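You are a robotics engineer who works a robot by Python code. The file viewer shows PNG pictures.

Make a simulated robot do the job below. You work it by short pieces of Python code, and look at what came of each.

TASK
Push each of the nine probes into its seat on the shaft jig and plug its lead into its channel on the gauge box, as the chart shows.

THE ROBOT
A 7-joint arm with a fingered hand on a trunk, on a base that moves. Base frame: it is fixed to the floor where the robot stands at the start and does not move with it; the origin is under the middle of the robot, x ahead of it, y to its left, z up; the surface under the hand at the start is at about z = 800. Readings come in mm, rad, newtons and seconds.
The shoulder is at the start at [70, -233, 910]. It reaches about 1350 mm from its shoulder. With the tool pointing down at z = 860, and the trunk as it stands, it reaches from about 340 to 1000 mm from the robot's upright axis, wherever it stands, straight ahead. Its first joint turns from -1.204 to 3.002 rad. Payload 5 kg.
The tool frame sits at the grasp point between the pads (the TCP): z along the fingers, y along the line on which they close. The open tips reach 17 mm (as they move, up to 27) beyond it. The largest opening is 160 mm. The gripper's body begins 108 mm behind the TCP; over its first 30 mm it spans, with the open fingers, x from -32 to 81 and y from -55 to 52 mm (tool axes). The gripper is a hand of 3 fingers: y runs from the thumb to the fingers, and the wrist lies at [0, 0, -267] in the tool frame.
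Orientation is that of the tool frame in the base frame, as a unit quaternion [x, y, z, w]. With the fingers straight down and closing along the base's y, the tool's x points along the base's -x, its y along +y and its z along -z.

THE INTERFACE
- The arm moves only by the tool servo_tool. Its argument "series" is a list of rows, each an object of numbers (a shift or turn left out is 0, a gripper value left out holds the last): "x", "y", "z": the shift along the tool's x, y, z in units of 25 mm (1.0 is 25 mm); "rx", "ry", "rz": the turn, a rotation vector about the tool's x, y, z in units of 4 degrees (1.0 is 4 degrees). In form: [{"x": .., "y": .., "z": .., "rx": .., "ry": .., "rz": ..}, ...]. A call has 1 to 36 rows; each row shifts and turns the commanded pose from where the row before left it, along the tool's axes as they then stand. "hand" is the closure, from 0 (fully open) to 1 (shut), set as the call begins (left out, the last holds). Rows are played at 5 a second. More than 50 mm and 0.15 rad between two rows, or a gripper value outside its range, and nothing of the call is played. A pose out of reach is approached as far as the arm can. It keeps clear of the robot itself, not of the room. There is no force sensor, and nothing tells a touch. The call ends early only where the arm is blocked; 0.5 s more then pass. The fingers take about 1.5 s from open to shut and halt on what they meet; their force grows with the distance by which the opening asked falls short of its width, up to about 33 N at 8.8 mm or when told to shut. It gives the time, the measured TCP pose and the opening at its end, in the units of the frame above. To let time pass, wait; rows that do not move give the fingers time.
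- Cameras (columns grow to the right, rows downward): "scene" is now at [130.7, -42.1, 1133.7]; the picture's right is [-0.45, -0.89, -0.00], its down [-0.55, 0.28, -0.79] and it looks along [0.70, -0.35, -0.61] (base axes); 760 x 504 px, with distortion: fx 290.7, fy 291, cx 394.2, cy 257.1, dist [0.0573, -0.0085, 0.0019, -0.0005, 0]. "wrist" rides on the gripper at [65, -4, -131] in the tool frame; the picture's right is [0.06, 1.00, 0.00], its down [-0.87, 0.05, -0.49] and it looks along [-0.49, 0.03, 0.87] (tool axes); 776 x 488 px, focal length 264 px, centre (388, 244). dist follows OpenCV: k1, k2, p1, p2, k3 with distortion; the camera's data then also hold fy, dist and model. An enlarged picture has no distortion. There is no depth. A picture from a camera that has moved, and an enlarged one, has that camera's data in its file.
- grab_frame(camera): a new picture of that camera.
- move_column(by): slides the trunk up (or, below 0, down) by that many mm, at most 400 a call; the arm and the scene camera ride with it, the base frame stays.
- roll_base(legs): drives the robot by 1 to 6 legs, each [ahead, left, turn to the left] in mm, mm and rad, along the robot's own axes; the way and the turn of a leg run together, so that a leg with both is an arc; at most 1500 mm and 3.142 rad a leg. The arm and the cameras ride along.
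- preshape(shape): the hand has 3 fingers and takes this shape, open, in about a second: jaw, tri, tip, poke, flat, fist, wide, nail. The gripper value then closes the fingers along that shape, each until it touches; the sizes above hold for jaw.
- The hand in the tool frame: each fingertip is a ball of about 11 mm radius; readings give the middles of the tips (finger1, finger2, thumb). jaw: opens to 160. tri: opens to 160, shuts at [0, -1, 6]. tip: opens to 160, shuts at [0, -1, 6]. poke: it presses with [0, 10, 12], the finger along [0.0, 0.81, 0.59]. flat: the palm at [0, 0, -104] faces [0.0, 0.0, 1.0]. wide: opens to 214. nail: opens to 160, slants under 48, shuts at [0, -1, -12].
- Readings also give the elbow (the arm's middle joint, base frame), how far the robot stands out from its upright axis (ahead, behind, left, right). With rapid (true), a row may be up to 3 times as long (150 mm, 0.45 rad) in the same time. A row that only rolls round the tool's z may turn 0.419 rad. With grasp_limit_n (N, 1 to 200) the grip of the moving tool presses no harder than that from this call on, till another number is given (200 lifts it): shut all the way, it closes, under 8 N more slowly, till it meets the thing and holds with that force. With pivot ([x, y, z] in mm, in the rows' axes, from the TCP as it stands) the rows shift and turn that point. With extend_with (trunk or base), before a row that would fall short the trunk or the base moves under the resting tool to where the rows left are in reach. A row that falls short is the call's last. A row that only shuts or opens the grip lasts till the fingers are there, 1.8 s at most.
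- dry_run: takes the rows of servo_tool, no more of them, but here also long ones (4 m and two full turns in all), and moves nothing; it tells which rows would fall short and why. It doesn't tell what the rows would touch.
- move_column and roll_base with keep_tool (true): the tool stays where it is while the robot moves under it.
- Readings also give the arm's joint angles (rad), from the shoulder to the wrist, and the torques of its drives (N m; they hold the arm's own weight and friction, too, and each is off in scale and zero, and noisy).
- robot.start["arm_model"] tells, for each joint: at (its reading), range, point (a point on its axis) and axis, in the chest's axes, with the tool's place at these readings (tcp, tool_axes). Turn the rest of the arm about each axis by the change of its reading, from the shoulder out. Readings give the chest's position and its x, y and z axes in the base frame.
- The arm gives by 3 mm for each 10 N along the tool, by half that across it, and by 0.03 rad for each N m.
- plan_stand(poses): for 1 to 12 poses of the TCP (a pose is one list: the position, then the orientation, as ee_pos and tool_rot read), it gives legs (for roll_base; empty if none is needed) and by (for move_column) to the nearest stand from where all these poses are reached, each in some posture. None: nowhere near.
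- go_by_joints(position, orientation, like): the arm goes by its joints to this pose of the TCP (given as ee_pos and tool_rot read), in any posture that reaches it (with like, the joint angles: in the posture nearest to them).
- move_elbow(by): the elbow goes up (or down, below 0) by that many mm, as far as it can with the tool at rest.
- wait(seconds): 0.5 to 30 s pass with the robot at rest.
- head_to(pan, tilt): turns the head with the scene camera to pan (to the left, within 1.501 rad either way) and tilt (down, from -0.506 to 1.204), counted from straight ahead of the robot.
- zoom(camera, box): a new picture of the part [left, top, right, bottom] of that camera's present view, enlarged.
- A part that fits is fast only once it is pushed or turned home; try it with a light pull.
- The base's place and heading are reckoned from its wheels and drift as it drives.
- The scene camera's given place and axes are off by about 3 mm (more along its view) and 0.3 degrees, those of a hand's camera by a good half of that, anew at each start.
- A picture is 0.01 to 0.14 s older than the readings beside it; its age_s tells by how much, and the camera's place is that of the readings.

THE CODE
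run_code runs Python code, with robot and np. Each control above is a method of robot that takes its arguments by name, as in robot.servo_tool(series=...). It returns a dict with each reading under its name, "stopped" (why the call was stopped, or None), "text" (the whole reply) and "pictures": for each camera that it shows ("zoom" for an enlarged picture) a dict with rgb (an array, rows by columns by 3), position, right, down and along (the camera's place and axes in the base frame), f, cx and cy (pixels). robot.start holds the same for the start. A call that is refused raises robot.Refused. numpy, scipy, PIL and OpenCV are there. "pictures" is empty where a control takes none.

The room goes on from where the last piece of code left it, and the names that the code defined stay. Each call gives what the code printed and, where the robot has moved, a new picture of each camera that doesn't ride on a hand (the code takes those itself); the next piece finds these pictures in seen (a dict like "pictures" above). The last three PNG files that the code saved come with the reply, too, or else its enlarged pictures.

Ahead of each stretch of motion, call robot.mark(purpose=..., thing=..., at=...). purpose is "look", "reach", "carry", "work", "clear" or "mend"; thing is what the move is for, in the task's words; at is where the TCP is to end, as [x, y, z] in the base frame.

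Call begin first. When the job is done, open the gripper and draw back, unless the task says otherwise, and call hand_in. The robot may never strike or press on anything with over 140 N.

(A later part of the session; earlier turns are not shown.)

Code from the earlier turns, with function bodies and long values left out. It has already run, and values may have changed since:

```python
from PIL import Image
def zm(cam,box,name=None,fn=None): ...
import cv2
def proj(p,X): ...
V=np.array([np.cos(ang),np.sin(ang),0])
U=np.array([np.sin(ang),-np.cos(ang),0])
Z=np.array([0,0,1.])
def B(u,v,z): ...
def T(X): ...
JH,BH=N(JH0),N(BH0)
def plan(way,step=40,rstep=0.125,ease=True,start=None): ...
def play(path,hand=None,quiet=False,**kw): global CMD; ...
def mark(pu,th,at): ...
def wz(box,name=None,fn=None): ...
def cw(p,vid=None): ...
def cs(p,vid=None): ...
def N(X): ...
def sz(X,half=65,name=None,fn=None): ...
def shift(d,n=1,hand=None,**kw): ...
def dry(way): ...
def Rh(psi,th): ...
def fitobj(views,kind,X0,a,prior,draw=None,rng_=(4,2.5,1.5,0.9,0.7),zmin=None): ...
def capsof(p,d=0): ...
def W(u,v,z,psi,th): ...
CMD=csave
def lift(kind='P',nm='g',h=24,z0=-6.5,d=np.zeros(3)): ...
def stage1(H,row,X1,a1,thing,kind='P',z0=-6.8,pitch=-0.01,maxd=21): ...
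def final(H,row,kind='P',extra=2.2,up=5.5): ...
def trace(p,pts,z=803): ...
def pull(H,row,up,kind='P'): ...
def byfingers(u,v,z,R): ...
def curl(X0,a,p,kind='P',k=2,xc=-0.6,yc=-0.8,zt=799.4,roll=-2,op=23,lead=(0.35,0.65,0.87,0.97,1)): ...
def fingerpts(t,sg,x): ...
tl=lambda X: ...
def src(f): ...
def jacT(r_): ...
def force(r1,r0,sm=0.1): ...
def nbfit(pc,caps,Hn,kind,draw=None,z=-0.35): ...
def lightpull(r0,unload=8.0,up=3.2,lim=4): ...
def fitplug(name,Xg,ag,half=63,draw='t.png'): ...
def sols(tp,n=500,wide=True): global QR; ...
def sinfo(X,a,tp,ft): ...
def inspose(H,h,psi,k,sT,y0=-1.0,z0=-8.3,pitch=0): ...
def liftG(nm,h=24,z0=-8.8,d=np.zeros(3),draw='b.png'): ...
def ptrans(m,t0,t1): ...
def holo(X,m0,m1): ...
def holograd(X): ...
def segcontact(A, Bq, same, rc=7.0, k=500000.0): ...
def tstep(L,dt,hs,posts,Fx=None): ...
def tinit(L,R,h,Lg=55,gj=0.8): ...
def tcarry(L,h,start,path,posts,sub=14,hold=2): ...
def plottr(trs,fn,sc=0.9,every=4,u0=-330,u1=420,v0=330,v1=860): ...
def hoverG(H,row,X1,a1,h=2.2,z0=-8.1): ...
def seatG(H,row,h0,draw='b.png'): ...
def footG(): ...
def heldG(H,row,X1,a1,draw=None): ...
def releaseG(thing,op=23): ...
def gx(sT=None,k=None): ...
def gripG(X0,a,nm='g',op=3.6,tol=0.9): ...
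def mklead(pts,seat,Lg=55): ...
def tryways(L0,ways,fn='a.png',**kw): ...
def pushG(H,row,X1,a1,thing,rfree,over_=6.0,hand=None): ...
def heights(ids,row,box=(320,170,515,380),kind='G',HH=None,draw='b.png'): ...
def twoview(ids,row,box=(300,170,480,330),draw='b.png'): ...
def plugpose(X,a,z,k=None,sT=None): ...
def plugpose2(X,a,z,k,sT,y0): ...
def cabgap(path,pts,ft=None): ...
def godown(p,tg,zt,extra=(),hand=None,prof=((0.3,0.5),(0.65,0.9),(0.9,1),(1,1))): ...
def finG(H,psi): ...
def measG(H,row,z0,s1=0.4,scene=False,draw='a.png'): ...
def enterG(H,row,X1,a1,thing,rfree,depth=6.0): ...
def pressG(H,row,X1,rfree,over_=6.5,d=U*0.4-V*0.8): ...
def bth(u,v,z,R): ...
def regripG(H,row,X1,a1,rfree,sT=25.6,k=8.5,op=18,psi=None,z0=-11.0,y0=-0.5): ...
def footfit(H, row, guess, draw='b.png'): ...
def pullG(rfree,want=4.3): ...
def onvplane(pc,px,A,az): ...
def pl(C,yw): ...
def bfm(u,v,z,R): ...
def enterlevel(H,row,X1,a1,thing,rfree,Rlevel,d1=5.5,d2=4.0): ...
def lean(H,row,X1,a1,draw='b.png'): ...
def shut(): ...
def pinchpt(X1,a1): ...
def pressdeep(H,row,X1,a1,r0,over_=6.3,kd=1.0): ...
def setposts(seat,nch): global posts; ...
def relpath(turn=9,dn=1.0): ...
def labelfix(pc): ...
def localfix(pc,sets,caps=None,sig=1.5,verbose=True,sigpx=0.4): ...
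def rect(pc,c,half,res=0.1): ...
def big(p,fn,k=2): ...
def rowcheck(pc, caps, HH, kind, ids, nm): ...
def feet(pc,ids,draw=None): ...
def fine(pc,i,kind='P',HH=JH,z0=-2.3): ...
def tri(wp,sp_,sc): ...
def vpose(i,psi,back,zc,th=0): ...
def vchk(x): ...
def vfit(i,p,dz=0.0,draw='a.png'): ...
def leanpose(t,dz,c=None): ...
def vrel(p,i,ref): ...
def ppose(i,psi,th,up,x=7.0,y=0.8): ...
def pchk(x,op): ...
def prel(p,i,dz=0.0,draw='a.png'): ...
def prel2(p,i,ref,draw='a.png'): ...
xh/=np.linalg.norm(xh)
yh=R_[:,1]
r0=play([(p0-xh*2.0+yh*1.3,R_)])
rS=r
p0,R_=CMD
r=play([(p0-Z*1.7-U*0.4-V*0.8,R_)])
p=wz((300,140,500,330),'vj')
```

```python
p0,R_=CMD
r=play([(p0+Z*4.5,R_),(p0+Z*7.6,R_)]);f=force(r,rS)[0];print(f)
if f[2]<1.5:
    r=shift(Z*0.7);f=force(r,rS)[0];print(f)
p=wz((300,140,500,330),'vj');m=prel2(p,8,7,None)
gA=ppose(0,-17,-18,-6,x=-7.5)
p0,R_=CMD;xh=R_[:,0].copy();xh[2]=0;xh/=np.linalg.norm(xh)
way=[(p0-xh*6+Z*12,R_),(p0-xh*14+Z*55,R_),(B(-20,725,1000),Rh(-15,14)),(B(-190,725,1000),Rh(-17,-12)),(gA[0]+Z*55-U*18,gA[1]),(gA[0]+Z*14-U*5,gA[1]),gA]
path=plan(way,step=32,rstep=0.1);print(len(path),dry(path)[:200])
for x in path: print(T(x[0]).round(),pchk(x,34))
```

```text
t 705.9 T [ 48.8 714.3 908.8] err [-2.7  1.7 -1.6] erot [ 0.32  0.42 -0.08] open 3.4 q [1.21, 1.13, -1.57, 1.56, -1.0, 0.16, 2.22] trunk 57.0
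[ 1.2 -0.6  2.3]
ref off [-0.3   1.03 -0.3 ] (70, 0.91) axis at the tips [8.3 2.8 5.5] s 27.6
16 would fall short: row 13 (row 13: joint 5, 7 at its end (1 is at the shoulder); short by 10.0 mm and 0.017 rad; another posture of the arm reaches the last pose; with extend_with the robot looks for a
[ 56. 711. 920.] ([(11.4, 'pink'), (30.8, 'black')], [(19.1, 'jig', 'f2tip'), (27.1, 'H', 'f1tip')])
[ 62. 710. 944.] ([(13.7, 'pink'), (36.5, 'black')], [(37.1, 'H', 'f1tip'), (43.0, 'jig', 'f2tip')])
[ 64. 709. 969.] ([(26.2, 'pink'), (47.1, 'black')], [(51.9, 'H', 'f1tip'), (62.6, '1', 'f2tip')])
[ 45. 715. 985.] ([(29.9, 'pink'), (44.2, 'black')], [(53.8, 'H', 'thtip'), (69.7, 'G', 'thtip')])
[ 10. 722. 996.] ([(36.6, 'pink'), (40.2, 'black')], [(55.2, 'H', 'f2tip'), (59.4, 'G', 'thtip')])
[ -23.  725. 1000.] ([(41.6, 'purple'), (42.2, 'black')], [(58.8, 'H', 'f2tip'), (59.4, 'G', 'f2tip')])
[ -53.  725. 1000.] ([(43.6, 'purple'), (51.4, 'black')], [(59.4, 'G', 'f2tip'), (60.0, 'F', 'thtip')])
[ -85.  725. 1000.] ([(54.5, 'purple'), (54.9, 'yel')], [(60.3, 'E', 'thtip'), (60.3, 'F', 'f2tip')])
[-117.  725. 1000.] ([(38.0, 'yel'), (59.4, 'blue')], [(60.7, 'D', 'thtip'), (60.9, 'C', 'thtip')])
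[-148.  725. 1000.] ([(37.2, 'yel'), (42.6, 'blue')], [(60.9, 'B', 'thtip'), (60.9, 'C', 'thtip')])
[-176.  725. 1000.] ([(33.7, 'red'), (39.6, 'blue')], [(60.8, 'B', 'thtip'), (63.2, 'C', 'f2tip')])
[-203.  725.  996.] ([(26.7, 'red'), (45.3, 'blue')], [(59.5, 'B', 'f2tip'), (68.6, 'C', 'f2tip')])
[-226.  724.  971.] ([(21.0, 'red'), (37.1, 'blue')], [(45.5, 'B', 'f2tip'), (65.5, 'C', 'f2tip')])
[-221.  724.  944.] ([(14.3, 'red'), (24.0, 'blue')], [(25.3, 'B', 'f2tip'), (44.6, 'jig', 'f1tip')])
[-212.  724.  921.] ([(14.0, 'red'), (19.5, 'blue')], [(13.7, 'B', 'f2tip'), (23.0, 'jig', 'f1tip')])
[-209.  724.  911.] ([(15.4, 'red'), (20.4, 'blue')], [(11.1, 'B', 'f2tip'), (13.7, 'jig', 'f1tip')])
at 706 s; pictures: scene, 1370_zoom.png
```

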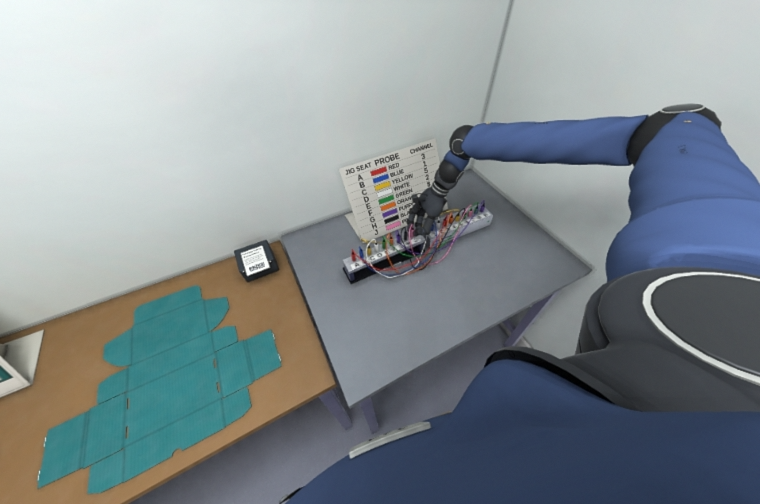

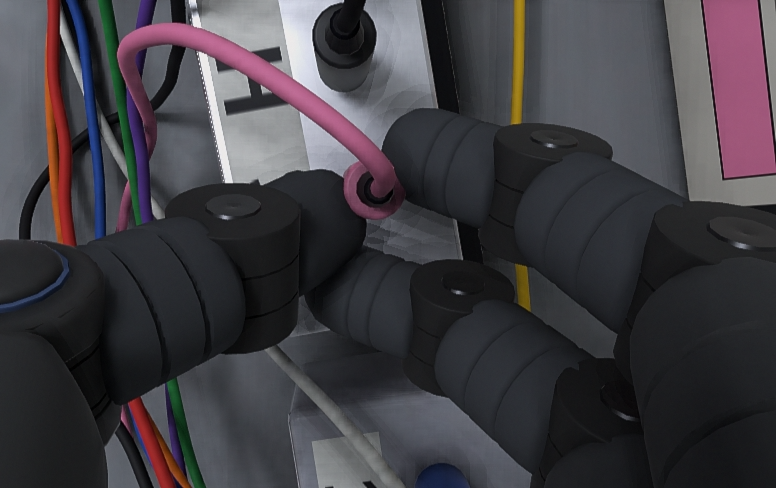

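```python
def wayA(psi,th):
    gA=ppose(0,psi,th,-6,x=-7.5);gA=(gA[0]+U*2.5-V*3.5,gA[1])
    return [(p0-xh*6+Z*12,R_),(p0-xh*14+Z*55,R_),(B(-20,722,1000),Rh(-12,14)),(B(-185,722,1000),Rh(psi+4,th*0.6)),(gA[0]+Z*55-U*18,gA[1]),(gA[0]+Z*14-U*5,gA[1]),gA]
for psi,th in ((-10,-18),(-5,-22),(-15,-10),(-22,-5),(-25,0),(-20,0)):
    pa=plan(wayA(psi,th),step=32,rstep=0.1);g=ppose(0,psi,th,-6,x=-7.5)
    print(psi,th,dry(pa)[:70].split('\n')[0],[pchk(g,o) for o in (30,6)],min(pchk(x,30)[0][0] for x in pa[8:]))
```

```text
-10 -18 every row is in reach [([(11.2, 'red'), (21.8, 'blue')], [(12.5, 'jig', 'f1tip'), (12.7, 'B', 'f2tip')]), ([(8.9, 'red'), (15.9, 'blue')], [(6.3, 'B', 'f2tip'), (11.6, 'jig', 'f1tip')])] (7.9, 'red')
-5 -22 every row is in reach [([(10.4, 'red'), (21.6, 'blue')], [(10.7, 'jig', 'f1tip'), (14.9, 'B', 'f2tip')]), ([(8.5, 'red'), (17.0, 'blue')], [(7.8, 'B', 'f2tip'), (10.2, 'jig', 'f1tip')])] (6.6, 'red')
-15 -10 every row is in reach [([(9.9, 'red'), (20.3, 'blue')], [(10.5, 'B', 'f2tip'), (15.8, 'jig', 'f1tip')]), ([(7.6, 'red'), (15.2, 'blue')], [(4.9, 'B', 'f2tip'), (14.7, 'jig', 'f1tip')])] (7.1, 'red')
-22 -5 every row is in reach [([(11.2, 'red'), (18.0, 'blue')], [(7.5, 'B', 'f2tip'), (18.0, 'jig', 'thtip')]), ([(8.6, 'red'), (13.4, 'blue')], [(3.1, 'B', 'f2tip'), (16.6, 'jig', 'f1tip')])] (8.3, 'red')
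-25 0 every row is in reach [([(10.4, 'red'), (17.2, 'blue')], [(6.2, 'B', 'f2tip'), (18.6, 'jig', 'f2tip')]), ([(7.5, 'red'), (12.4, 'blue')], [(2.4, 'B', 'f2tip'), (18.6, 'jig', 'f1tip')])] (7.8, 'red')
-20 0 every row is in reach [([(7.8, 'red'), (19.1, 'blue')], [(8.3, 'B', 'f2tip'), (18.6, 'jig', 'f2tip')]), ([(4.7, 'red'), (14.1, 'blue')], [(3.6, 'B', 'f2tip'), (18.6, 'jig', 'f1tip')])] (5.6, 'red')
at 706 s; pictures: scene
```

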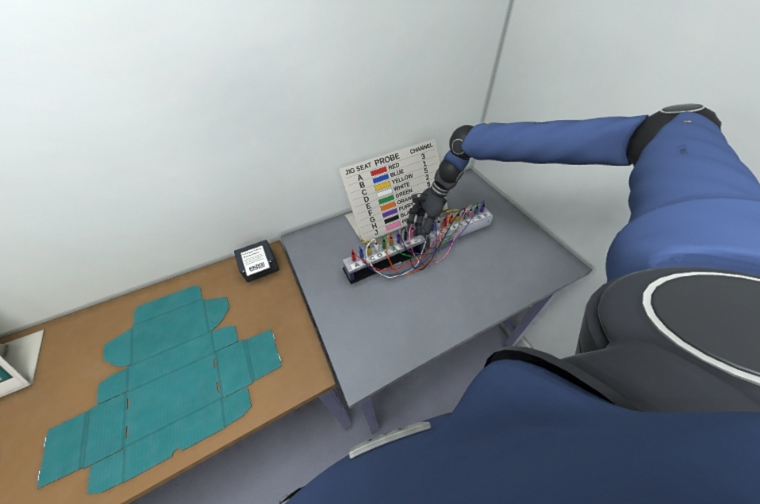

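```python
st=(p0-Z*1.0,R_);w=wayA(-10,-18)
path=[st,st,st]+plan(w,step=32,rstep=0.1,start=st);print(len(path),dry(path)[:30])
mark('mend','red probe',w[-1][0])
r0=play(path,hand=1-28/160);print(r0['fingertips'])
p=wz((300,140,500,330),'va');big(p,'b.png')
m,XA=prel(p,0,0.85);prel2(p,0,1,None)
```

```text
19 every row is in reach
fingerti
t 711.0 T [-209.6  721.4  913.4] err [-3.2  2.   1.9] erot [ 0.42  0.34 -0.22] open 27.4 q [1.6, 0.39, -2.15, 1.61, -1.3, -0.06, 2.96] trunk 57.0
[[15.4, 25.4, 7.2], [-15.1, 24.5, 6.0], [0.1, -26.1, 4.9]]
A off seat [0.2  0.97 0.85] (82, 0.96) axis at the tips [-8.1  3.   5.5] s 30.4
ref off [ 0.23  0.8  -0.27] (71, 0.8) axis at the tips [-8.1  2.9  5.5] s 31.2
at 711 s; pictures: scene, b.png, a.png
```

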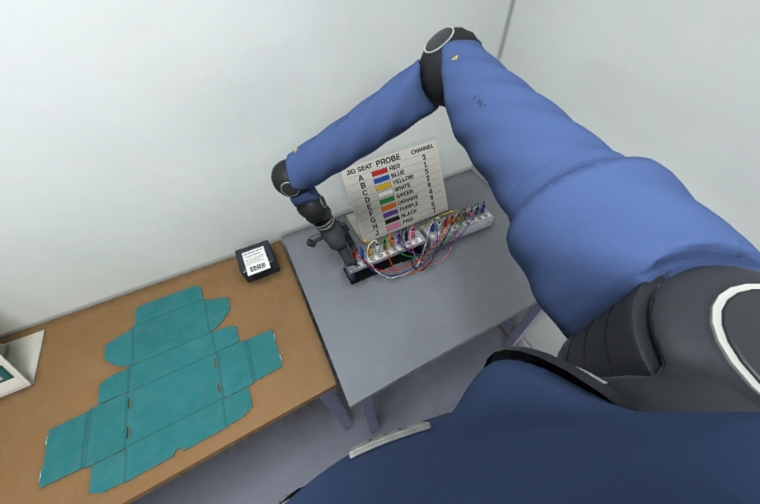

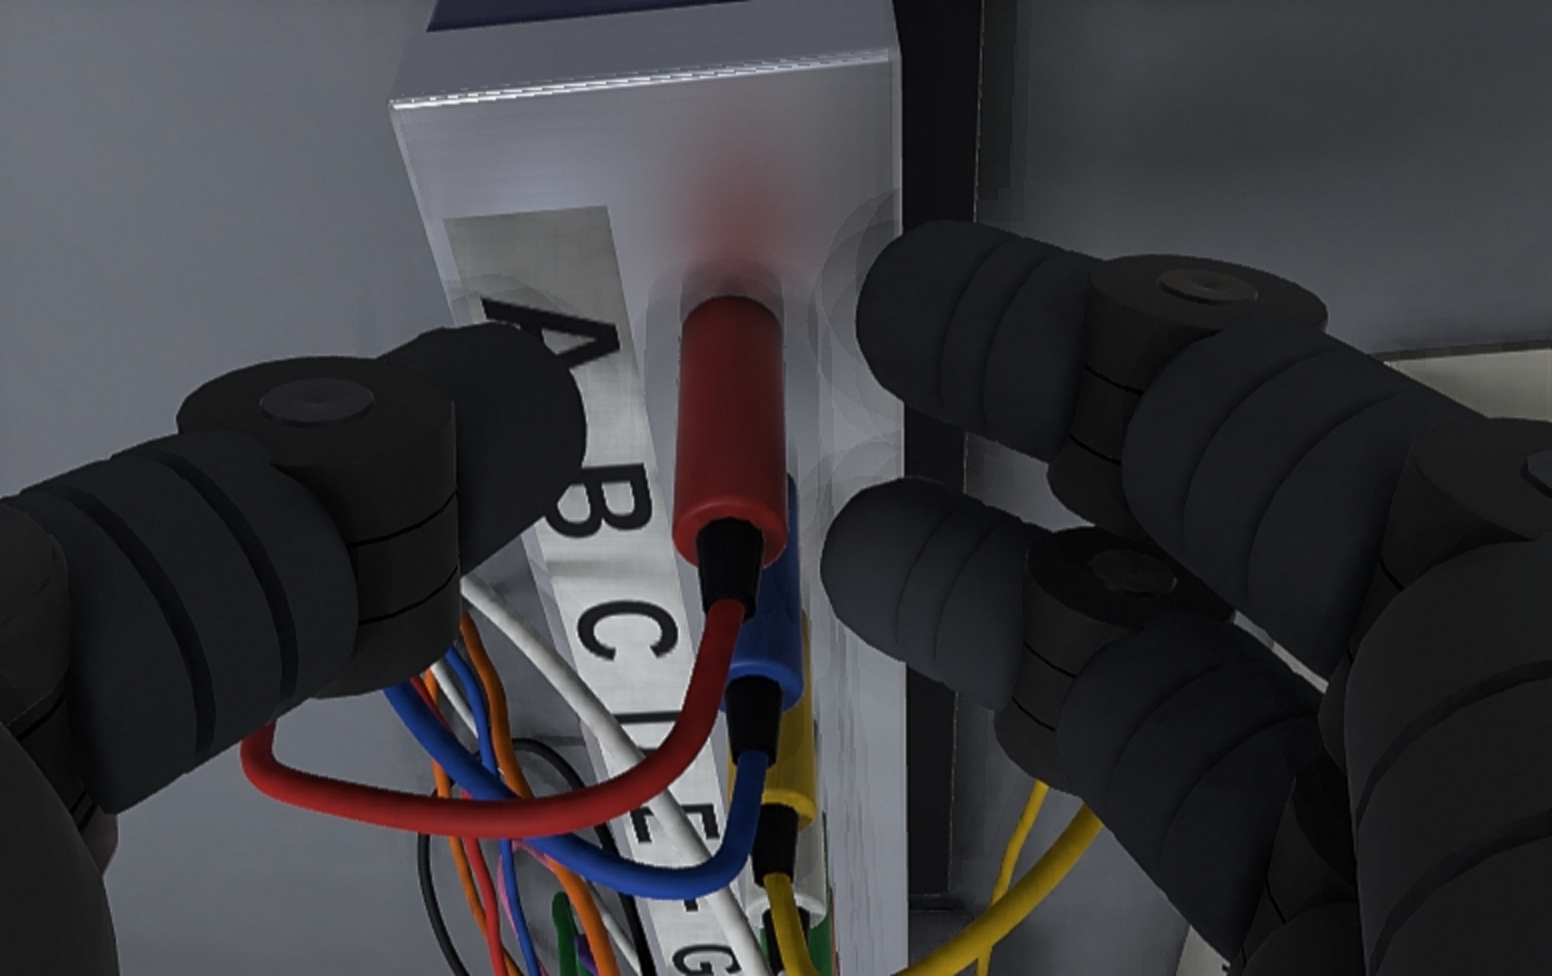

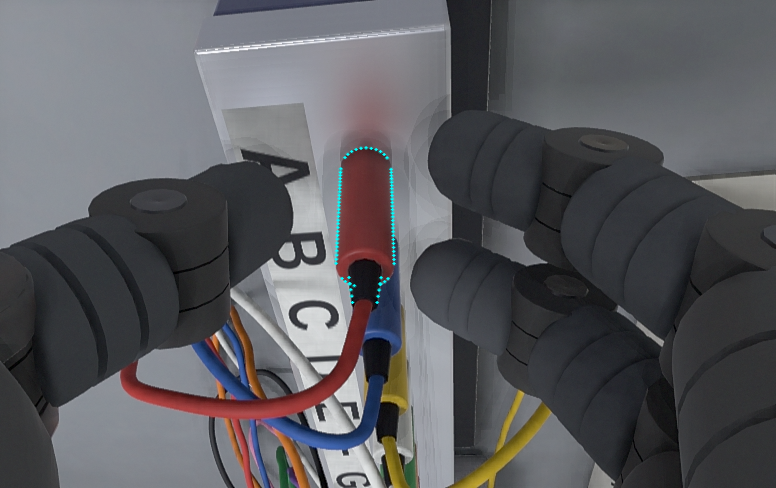

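```python
rS=shut();print(force(rS,r0)[0])
p=wz((300,140,500,330),'va');m=prel2(p,0,1,None)
p0,R_=CMD
if abs(m[0]+8.2)<2:
    r=play([(p0-Z*z_,R_) for z_ in (1.5,4,6,7.2)]);print(force(r,r0),r['fingertips'])
    p=wz((300,140,500,330),'va');m=prel2(p,0,1,None)
big(p,'b.png')
def relh(p,i,ref):
    pc=cw(p);caps=capsof(p);Hh=JH[ref];pr=lambda X,a:np.r_[(X[2]-Hh[2]+0.3)/0.3,a[:2]/0.01]
    X_,a_,q=fitobj([(pc,caps)],'P',Hh-Z*0.3,-Z,pr,None,rng_=(4,3,2,1.2,0.8,0.6),zmin=Hh[2]+0.5);H2=JH[i]+(X_-Hh);pr=lambda X,a:np.r_[(X-H2)[:2]/0.05,a[:2]/0.01]
    X2,a2,q2=fitobj([(pc,caps)],'P',H2+Z*0.5,-Z,pr,'a.png',rng_=(2,1.2,0.8,0.6),zmin=Hh[2]+0.5);print('height over neighbour',round(X2[2]-H2[2],2),q,q2)
relh(p,0,1)
```

```text
712.7 2.6 [[15.1, 0.8, 1.9], [-15.0, 15.4, 5.8], [-0.3, -9.5, 2.7]]
[0.8 1.8 1.6]
ref off [ 3.72  0.52 -0.3 ] (48, 0.77) axis at the tips [-12.2   4.    5.5] s 30.7
height over neighbour -3.75 (48, 0.77) (14, 0.79)
at 713 s; pictures: scene, b.png, a.png
```

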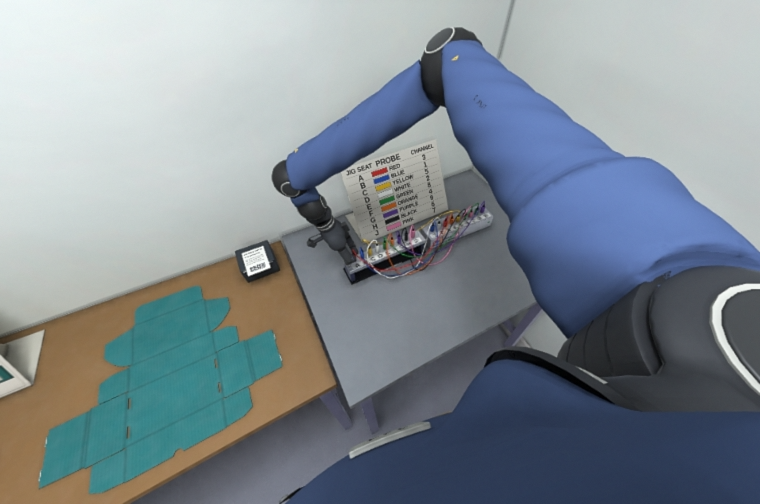

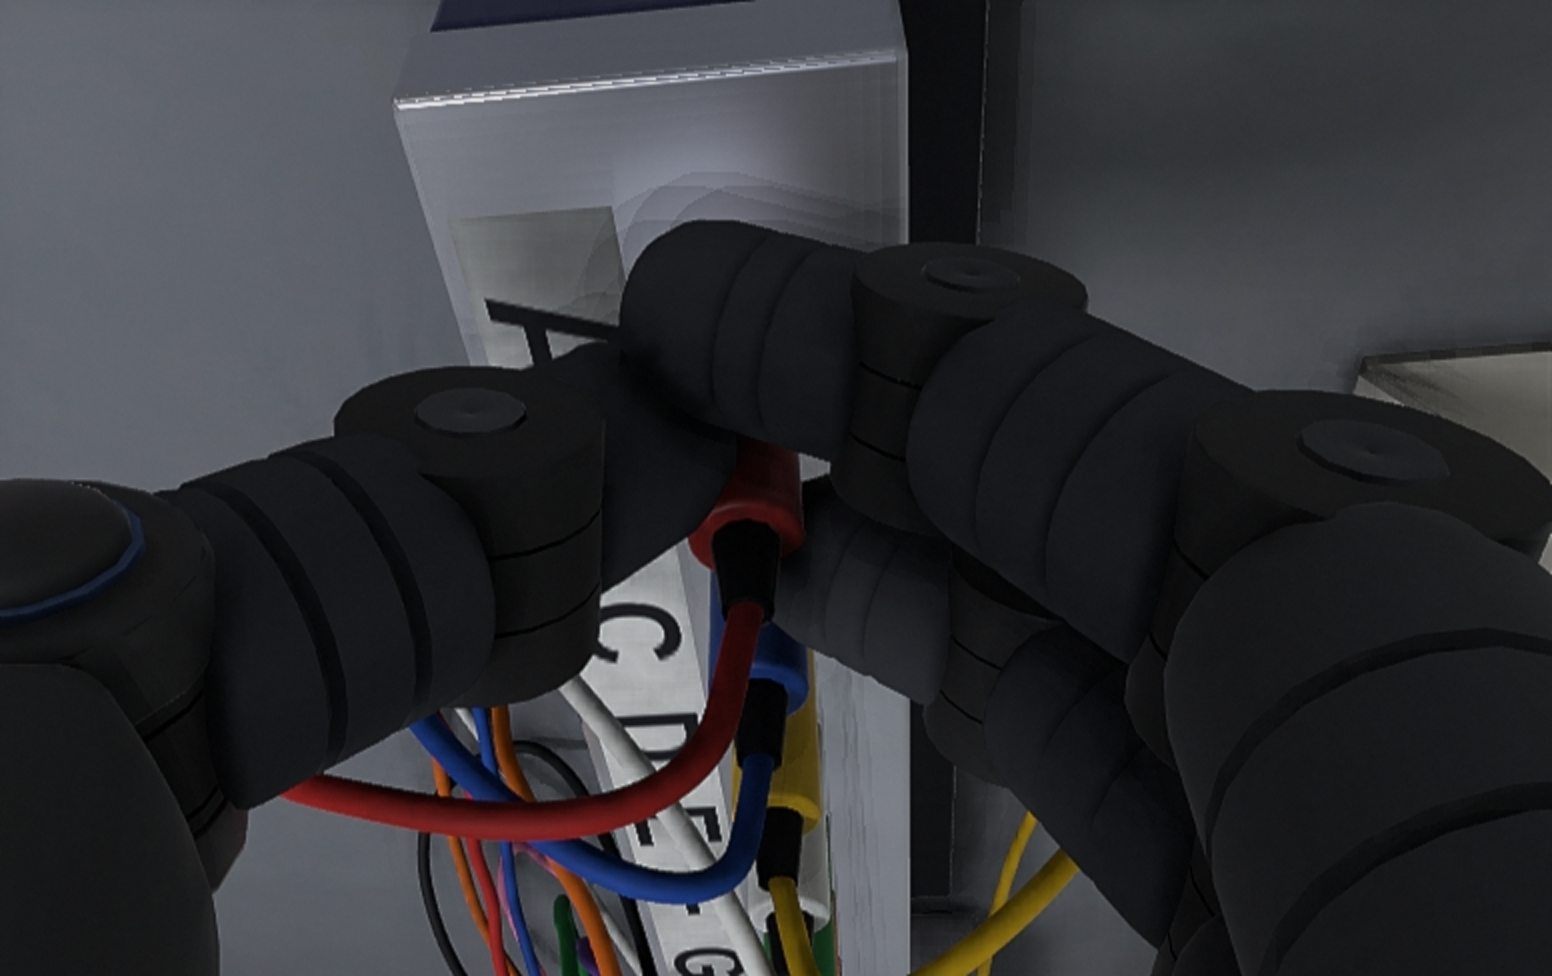

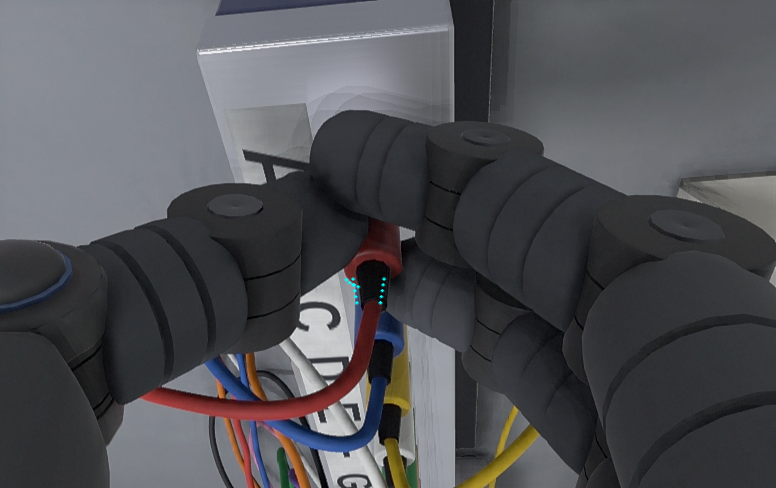

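```python
p_before=p;p0,R_=CMD
r=play([(p0-V*0.5*t-Z*z_,R_) for t,z_ in ((0.5,1.5),(1,4),(1,6),(1,7.0))]);print(force(r,r0),r['fingertips'])
p=wz((300,140,500,330),'va')
Image.fromarray(np.hstack([cv2.resize(q_['rgb'][200:440,300:480],None,fx=4,fy=4,interpolation=cv2.INTER_CUBIC) for q_ in (p_before,p)])).save('b.png')
```

```text
t 713.8 T [-209.6  721.1  909.8] err [-3.2  2.2  5.3] erot [ 0.43  0.17 -0.16] open 2.7 q [1.59, 0.39, -2.15, 1.6, -1.3, -0.07, 2.96] trunk 53.0
(array([-0.3,  2.7, -8.4]), array([-0.01, -0.  ,  0.05]), array([-1.2,  1. ,  1.4, -0.1, -0.1, -0.1,  0. ])) [[15.1, 0.8, 1.9], [-15.3, 15.1, 6.5], [-0.3, -9.5, 2.7]]
at 714 s; pictures: scene, b.png
```

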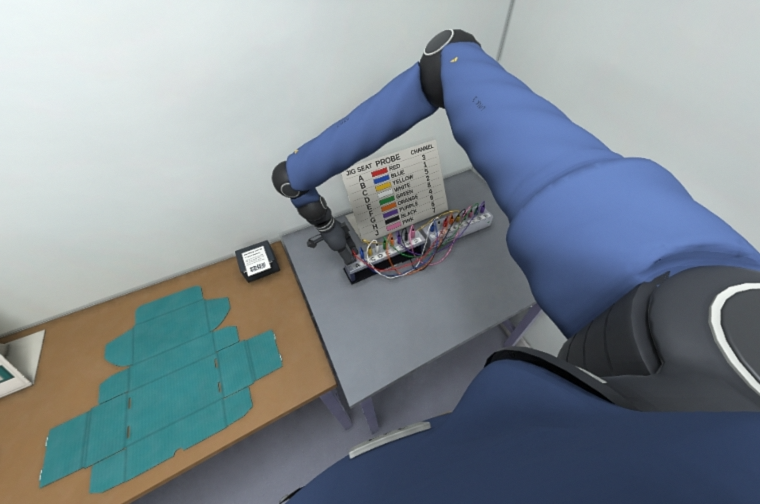

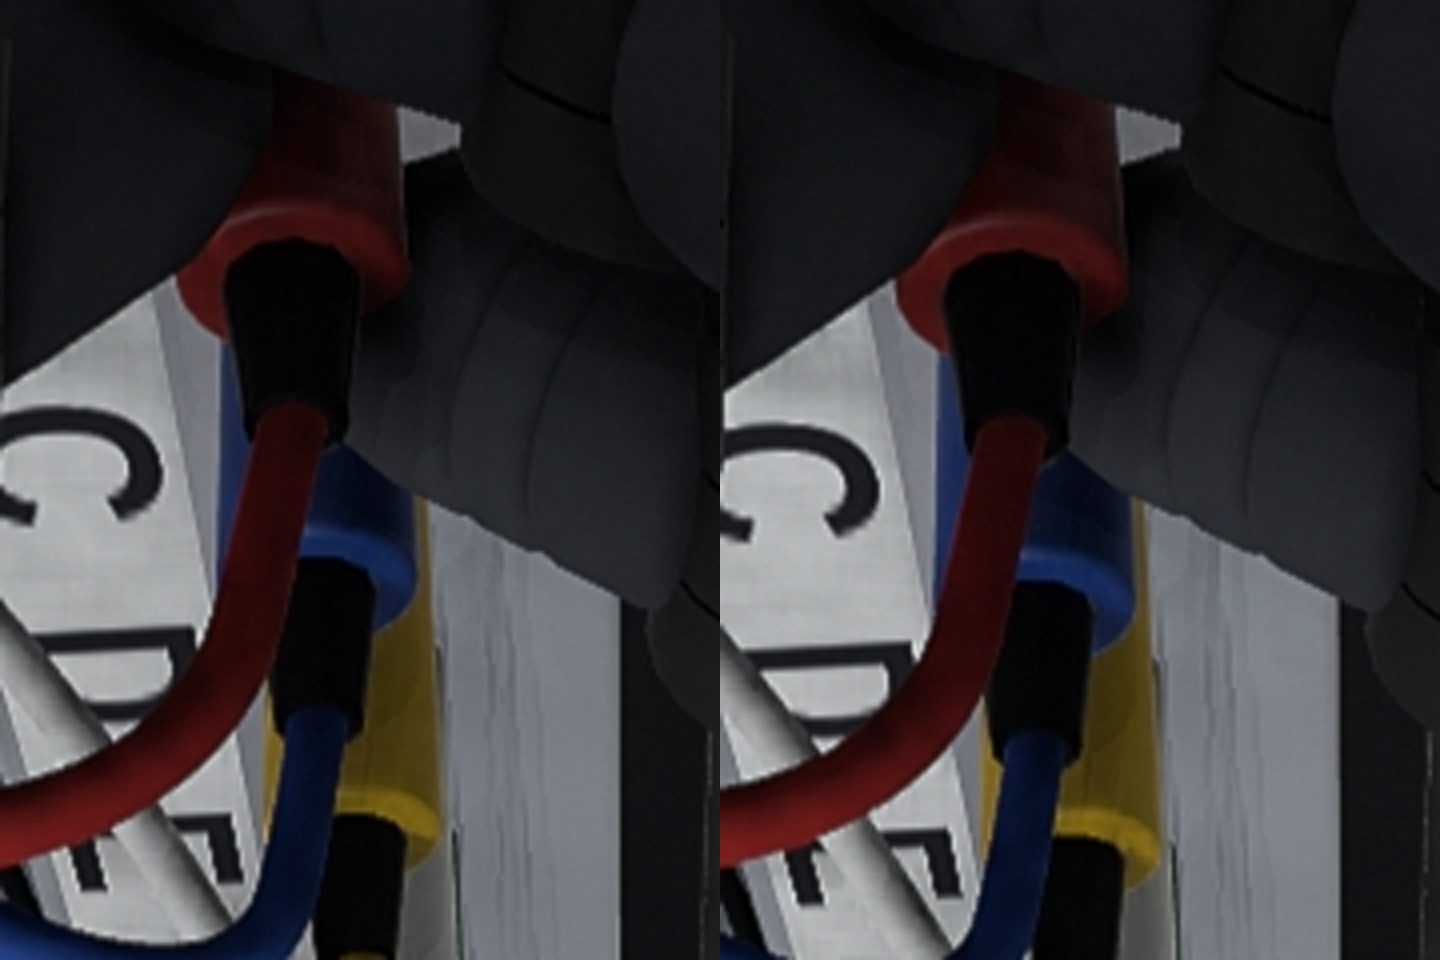

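```python
p_mid=p;p0,R_=CMD
r=play([(p0-V*0.4-Z*z_,R_) for z_ in (1.5,2.8)]);print(force(r,r0),r['fingertips'])
p=wz((300,140,500,330),'va');print(cw(p)['f'])
def mshift(a_,b_,box):
    ga,gb=[cv2.resize(cv2.cvtColor(q_['rgb'],cv2.COLOR_RGB2GRAY).astype(np.float32),None,fx=4,fy=4,interpolation=cv2.INTER_CUBIC) for q_ in (a_,b_)]
    x0,y0,x1,y1=[4*v for v in box];cc=cv2.matchTemplate(gb[y0-60:y1+60,x0-40:x1+40],ga[y0:y1,x0:x1],cv2.TM_CCOEFF_NORMED);j,i=np.unravel_index(cc.argmax(),cc.shape);return round((j-60)/4,2),round(float(cc.max()),2)
RB=(360,250,392,272);BB=(380,330,402,350);YB=(388,398,408,415)
for nm_,q_ in (('mid',p_mid),('now',p)): print(nm_,'red',mshift(p_before,q_,RB),'blue',mshift(p_before,q_,BB),'yellow',mshift(p_before,q_,YB))
pc=cw(p);print('px per mm',[(proj(pc,JH[i]+Z*37)-proj(pc,JH[i]+Z*36))[0][1].round(2) for i in range(3)])
Image.fromarray(np.hstack([cv2.resize(q_['rgb'][200:440,300:480],None,fx=4,fy=4,interpolation=cv2.INTER_CUBIC) for q_ in (p_before,p)])).save('b.png')
```

```text
t 714.6 T [-209.5  721.   909.3] err [-3.2  2.5  7.6] erot [ 0.5   0.26 -0.15] open 3.0 q [1.59, 0.39, -2.15, 1.6, -1.3, -0.07, 2.95] trunk 53.0
(array([  0.2,   4. , -16.2]), array([-0.03,  0.01,  0.03]), array([-1.6,  1.1,  1.7,  0.3, -0.2, -0.2,  0. ])) [[15.1, 0.8, 1.9], [-15.3, 15.1, 6.5], [-0.3, -9.5, 2.7]]
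678.2815109058232
mid red (np.float64(3.0), 0.99) blue (np.float64(6.0), 0.99) yellow (np.float64(5.5), 0.98)
now red (np.float64(4.75), 0.99) blue (np.float64(8.25), 0.99) yellow (np.float64(7.5), 1.0)
px per mm [np.float64(3.44), np.float64(3.32), np.float64(3.15)]
at 715 s; pictures: scene, b.png
```

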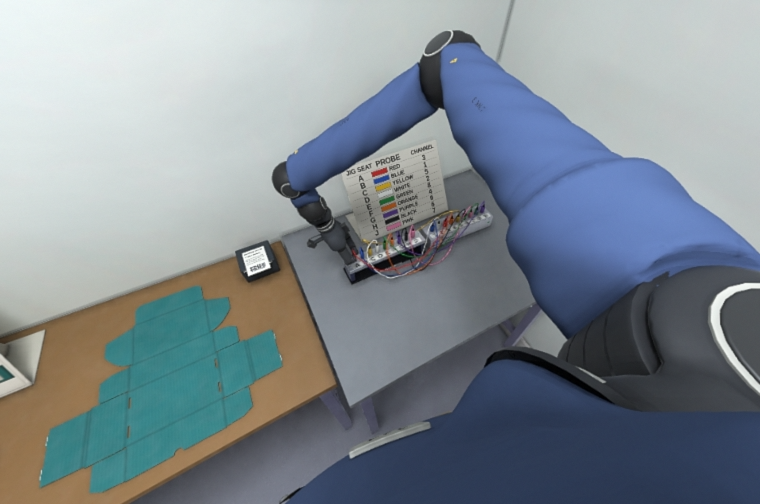

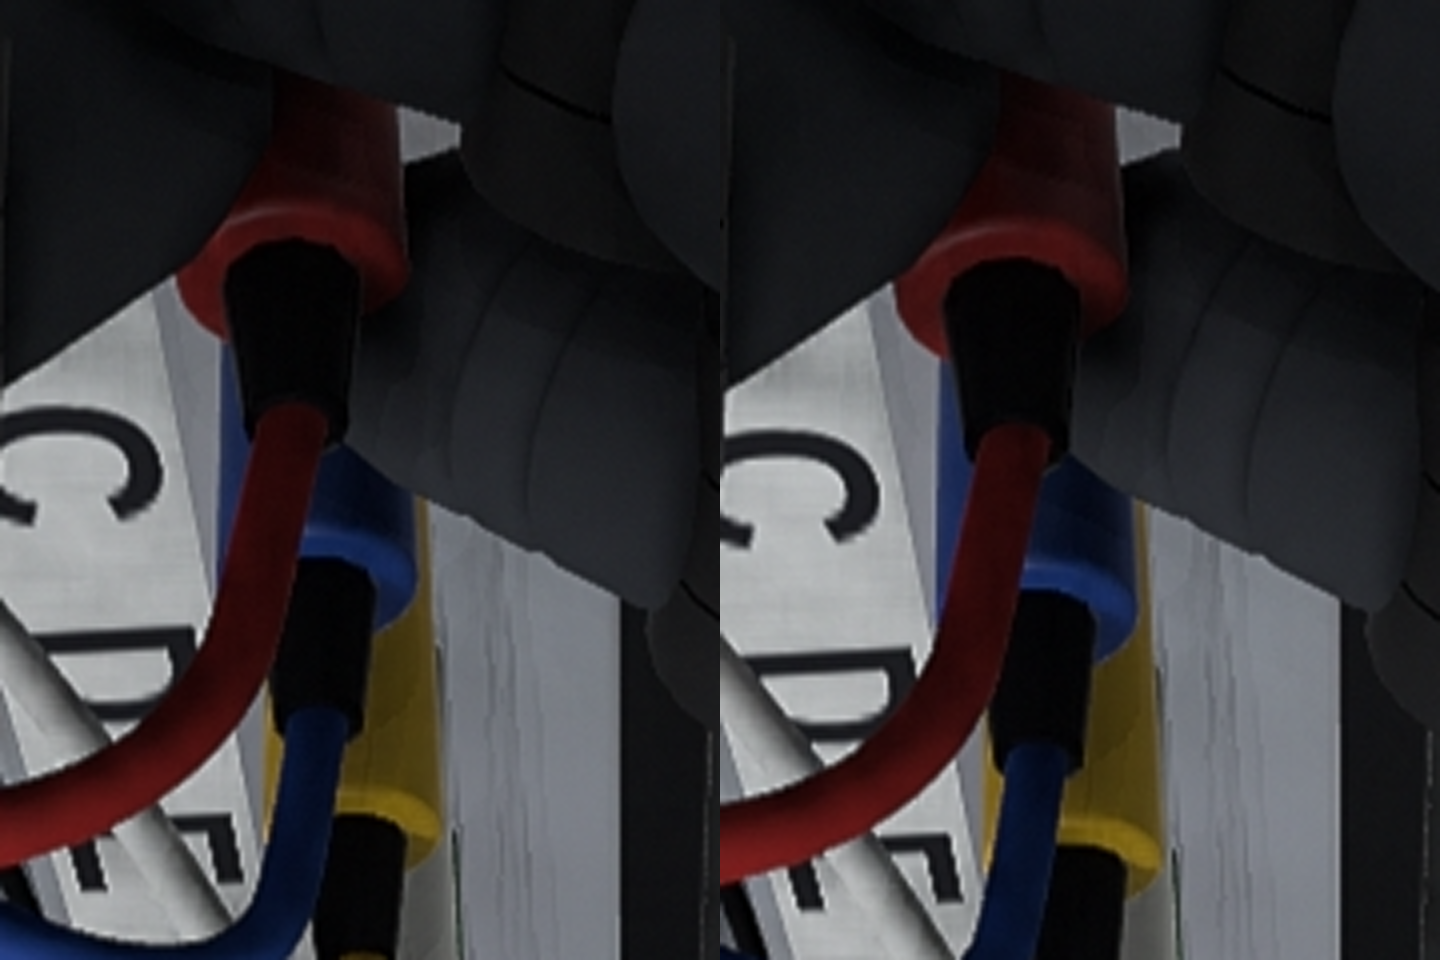

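```python
p_home=p;p0,R_=CMD
r=play([(p0+Z*4.5,R_),(p0+Z*7.3,R_)]);f=force(r,r0)[0];print(f)
if f[2]<1.2:
    r=shift(Z*0.7);f=force(r,r0)[0];print(f)
p=wz((300,140,500,330),'va')
print('red',mshift(p_before,p,RB),'blue',mshift(p_before,p,BB),'yellow',mshift(p_before,p,YB))
p0,R_=CMD;st=(p0-Z*0.8,R_)
way=[(p0-U*6+Z*12,R_),(p0-U*24-V*6+Z*58,R_),W(-205,610,1000,-18,12),W(-60,500,975,-40,55),W(60,460,945,-62,86)]
path=[st,st,st]+plan(way,step=40,rstep=0.125,start=st);print(len(path),dry(path)[:120])
for x in path[3:]: print(T(x[0]).round(),pchk(x,30))
```

```text
t 715.2 T [-209.5  720.9  910.2] err [-3.2  2.4  1.2] erot [ 0.26  0.33 -0.25] open 3.0 q [1.59, 0.39, -2.15, 1.6, -1.3, -0.07, 2.96] trunk 53.0
[0.6 3.  0.7]
t 715.5 T [-209.5  720.8  910.3] err [-3.1  2.3  0.6] erot [ 0.26  0.33 -0.25] open 3.0 q [1.59, 0.4, -2.15, 1.6, -1.3, -0.07, 2.96] trunk 53.0
[1.1 2.5 0.1]
red (np.float64(1.75), 0.99) blue (np.float64(5.5), 0.99) yellow (np.float64(5.25), 0.99)
23 every row is in reach
fingertips at the last pose, as now bent (base frame): [[419.0, -212.0, 958.0], [423.0, -227.0, 92
[-212.  719.  921.] ([(9.1, 'red'), (18.1, 'blue')], [(12.4, 'B', 'f2tip'), (21.6, 'jig', 'f1tip')])
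[-226.  716.  953.] ([(11.5, 'red'), (27.5, 'blue')], [(32.3, 'B', 'f2tip'), (52.8, 'jig', 'f1tip')])
[-230.  707.  974.] ([(18.7, 'red'), (34.1, 'blue')], [(47.2, 'B', 'f2tip'), (69.2, 'C', 'f2tip')])
[-227.  687.  985.] ([(17.8, 'red'), (34.8, 'blue')], [(53.5, 'B', 'f2tip'), (72.5, 'C', 'f2tip')])
[-221.  660.  993.] ([(27.4, 'red'), (41.9, 'blue')], [(65.8, 'B', 'f2tip'), (80.5, 'C', 'f2tip')])
[-213.  632.  998.] ([(43.1, 'red'), (57.8, 'blue')], [(83.3, 'B', 'f2tip'), (93.0, 'C', 'f2tip')])
[-204.  608. 1000.] ([(57.0, 'red'), (72.0, 'blue')], [(98.2, 'B', 'f2d'), (102.6, 'C', 'f2k1')])
[-192.  589.  999.] ([(68.4, 'red'), (85.3, 'blue')], [(112.1, 'B', 'f1d'), (112.3, 'C', 'f2k1')])
[-174.  571.  996.] ([(82.5, 'red'), (97.1, 'blue')], [(125.3, 'B', 'f1d'), (125.4, 'C', 'f2k1')])
[-151.  553.  993.] ([(98.1, 'red'), (113.2, 'blue')], [(138.7, 'C', 'f1k1'), (139.1, 'D', 'f2k1')])
[-127.  536.  988.] ([(116.9, 'red'), (122.1, 'green')], [(151.7, 'D', 'f1k1'), (151.7, 'jig', 'f2tip')])
[-102.  521.  983.] ([(133.2, 'green'), (136.9, 'red')], [(160.9, 'jig', 'f2tip'), (164.2, 'E', 'f1k1')])
[-77. 508. 978.] ([(144.3, 'green'), (149.3, 'pink')], [(169.2, 'jig', 'f2tip'), (175.7, 'F', 'f1k1')])
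[-54. 497. 974.] ([(154.7, 'green'), (156.4, 'pink')], [(176.4, 'jig', 'f2tip'), (186.3, 'G', 'f1k1')])
[-32. 488. 969.] ([(166.3, 'green'), (166.3, 'pink')], [(183.1, 'jig', 'f2tip'), (197.7, 'G', 'f1tip')])
[-10. 479. 964.] ([(171.6, 'green'), (173.7, 'pink')], [(189.3, 'jig', 'f2tip'), (205.2, 'box', 'f2k1')])
[ 12. 471. 958.] ([(178.9, 'green'), (181.7, 'purple')], [(194.6, 'jig', 'f2tip'), (206.5, 'box', 'f2k1')])
[ 35. 465. 952.] ([(187.7, 'green'), (188.9, 'purple')], [(198.8, 'jig', 'f2tip'), (206.6, 'box', 'f2tip')])
[ 52. 461. 947.] ([(193.9, 'purple'), (195.1, 'green')], [(201.1, 'jig', 'f2tip'), (205.7, 'box', 'f2tip')])
[ 60. 460. 945.] ([(196.4, 'purple'), (198.6, 'green')], [(202.0, 'jig', 'f2tip'), (205.5, 'box', 'f2tip')])
at 716 s; pictures: scene, 1395_zoom.png
```

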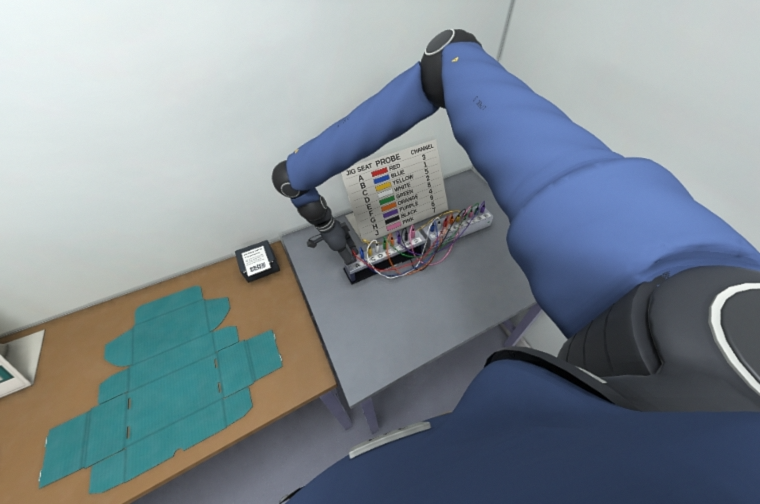

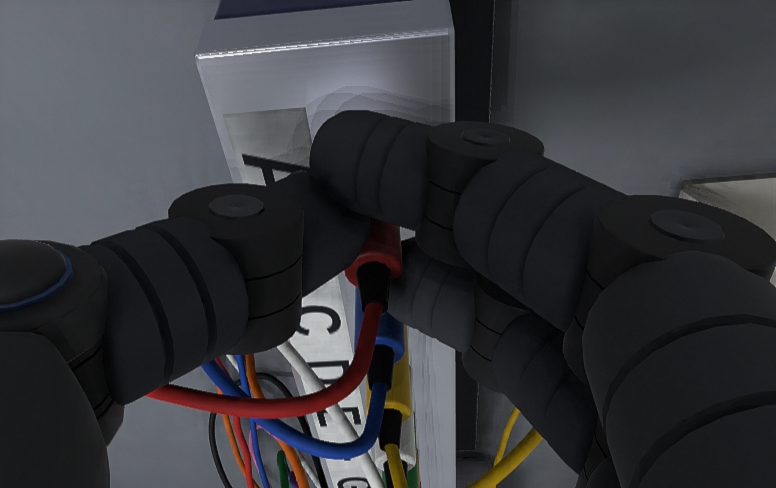

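```python
r=shift(Z*1.0);f=force(r,r0)[0];print(f)
p=wz((300,140,500,330),'va');sr,sb=mshift(p_before,p,RB),mshift(p_before,p,BB);dn=(sb[0]*3.44/3.32-sr[0])/3.44;print(sr,sb,'down by',round(dn,2))
p0,R_=CMD;st=(p0-Z*1.2,R_)
way=[(p0-U*7+Z*12,R_),(p0-U*26-V*6+Z*58,R_),W(-205,610,1005,-18,12),W(-60,500,975,-40,55),W(50,460,945,-62,86)]
path=[st,st]+plan(way,step=40,rstep=0.125,start=st);cl=[]
for i,x in enumerate(path):
    op=min(3+107*(0.25+0.2*(i+1)),160);c_=pchk(x,op);cl.append(min(c_[0][0][0],c_[1][0][0]))
print(cl,dry(path)[:25])
if dn>0.9 and min(cl)>4:
    mark('clear','red probe',path[-1][0]);r=play(path,hand=0.0);print(r['fingertips'])
    p=robot.grab_frame(camera='wrist')['pictures']['wrist'];Image.fromarray(p['rgb']).save('a.png');print(proj(cw(p),np.array([JH[0],JH[8],BH[0],BH[8]])).round())
```

```text
t 715.8 T [-209.1  721.3  909.7] err [-2.8  2.8 -1. ] erot [ 0.42  0.34 -0.22] open 3.1 q [1.59, 0.4, -2.15, 1.61, -1.3, -0.07, 2.96] trunk 53.0
[1.5 1.5 2.8]
(np.float64(1.75), 0.99) (np.float64(5.25), 0.99) down by 1.07
[12.5, 15.2, 22.4, 38.2, 60.2, 57.0, 44.9, 38.9, 39.1, 50.4, 67.3, 76.3, 78.5, 90.8, 103.7, 111.9, 125.5, 142.4, 158.2, 167.7, 173.2, 174.6] every row is in reach
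fin
t 720.7 T [ 48.4 462.4 945. ] err [-1.6  2.4  0. ] erot [0.27 0.43 0.  ] open 160.0 q [0.62, 1.39, -2.08, 1.9, 1.22, 0.27, 2.62] trunk 53.0
[[14.8, 91.3, 6.3], [-15.2, 91.5, 6.3], [0.1, -91.7, 5.7]]
[[332. 161.]
 [465. 192.]
 [530. 219.]
 [791. 288.]]
at 721 s; pictures: scene, a.png
```

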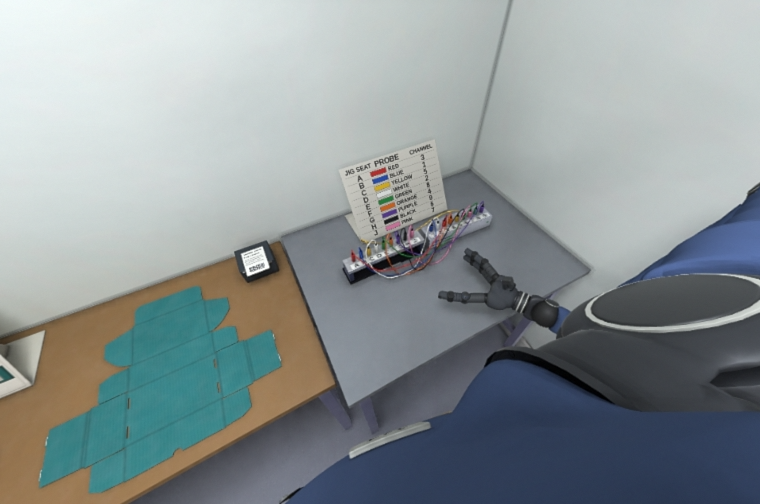

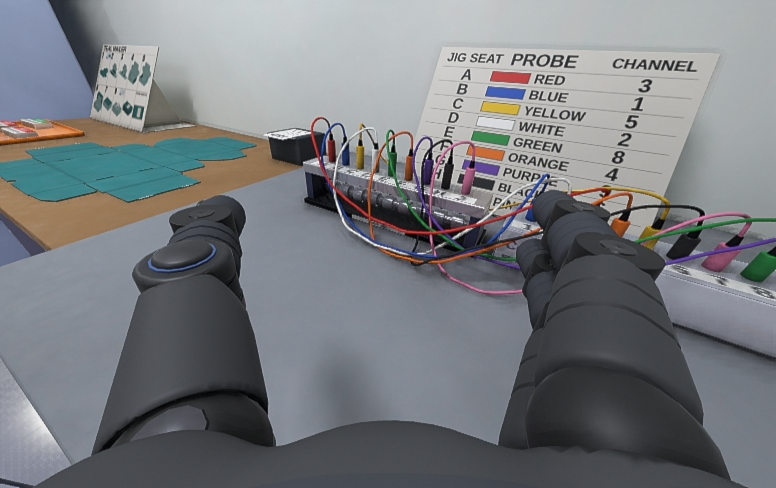

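```python
pj=wz((315,112,490,215),'fj');big(pj,'a.png');pc=cw(pj)
rowcheck(pc,[],JH,'P',range(9),'probes wrist')
for bx,ids in (((320,125,400,185),range(0,4)),((385,135,485,205),range(4,9))):
    q_=wz(bx);print([fine(cw(q_),i,z0=-1.5) for i in ids])
pb=wz((610,190,776,300),'fb');big(pb,'b.png');print([fine(cw(pb),i,'G',BH,z0=-1.5) for i in range(4,8)])
s1=sz(JH[4]+Z*15,63);rowcheck(cs(s1,'s2'),[],JH,'P',range(9),'probes scene')
s2_=sz(BH[4]+Z*12,45);rowcheck(cs(s2_,'s2'),[],BH,'G',range(9),'plugs scene')
ps=zm('scene',[335,190,505,295],'fs');big(ps,'c.png')
```

```text
probes wrist height [-1.0, -1.1, -1.1, -1.1, -0.9, -1.1, -0.9, -1.0, -0.9] off line [0.0, -0.0, -0.0, -0.1, 0.1, -0.1, 0.0, -0.0, 0.0] [88, 88, 89, 87, 89, 88, 90, 88, 89]
[(-1.15, 0.99), (-1.2, 0.98), (-1.11, 0.98), (-1.1, 0.93)]
[(-0.93, 0.93), (-1.13, 0.91), (-1.01, 0.83), (-1.09, 1.0), (-0.96, 1.0)]
[(-1.08, 0.91), (-0.81, 0.79), (-0.87, 0.95), (-0.73, 0.73)]
probes scene height [-1.7, -1.9, -1.8, -3.3, -1.9, -2.1, -1.9, -1.9, -2.1] off line [0.3, 0.1, 0.2, -1.2, 0.2, -0.0, 0.2, 0.2, 0.0] [88, 87, 87, 87, 87, 87, 86, 87, 87]
plugs scene height [-1.5, -0.9, -1.9, -1.2, -2.0, -1.8, -2.3, -1.2, -1.2] off line [-0.0, 0.6, -0.4, 0.4, -0.4, -0.2, -0.7, 0.4, 0.4] [75, 75, 73, 75, 75, 74, 75, 74, 75]
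at 721 s; pictures: a.png, b.png, c.png
```

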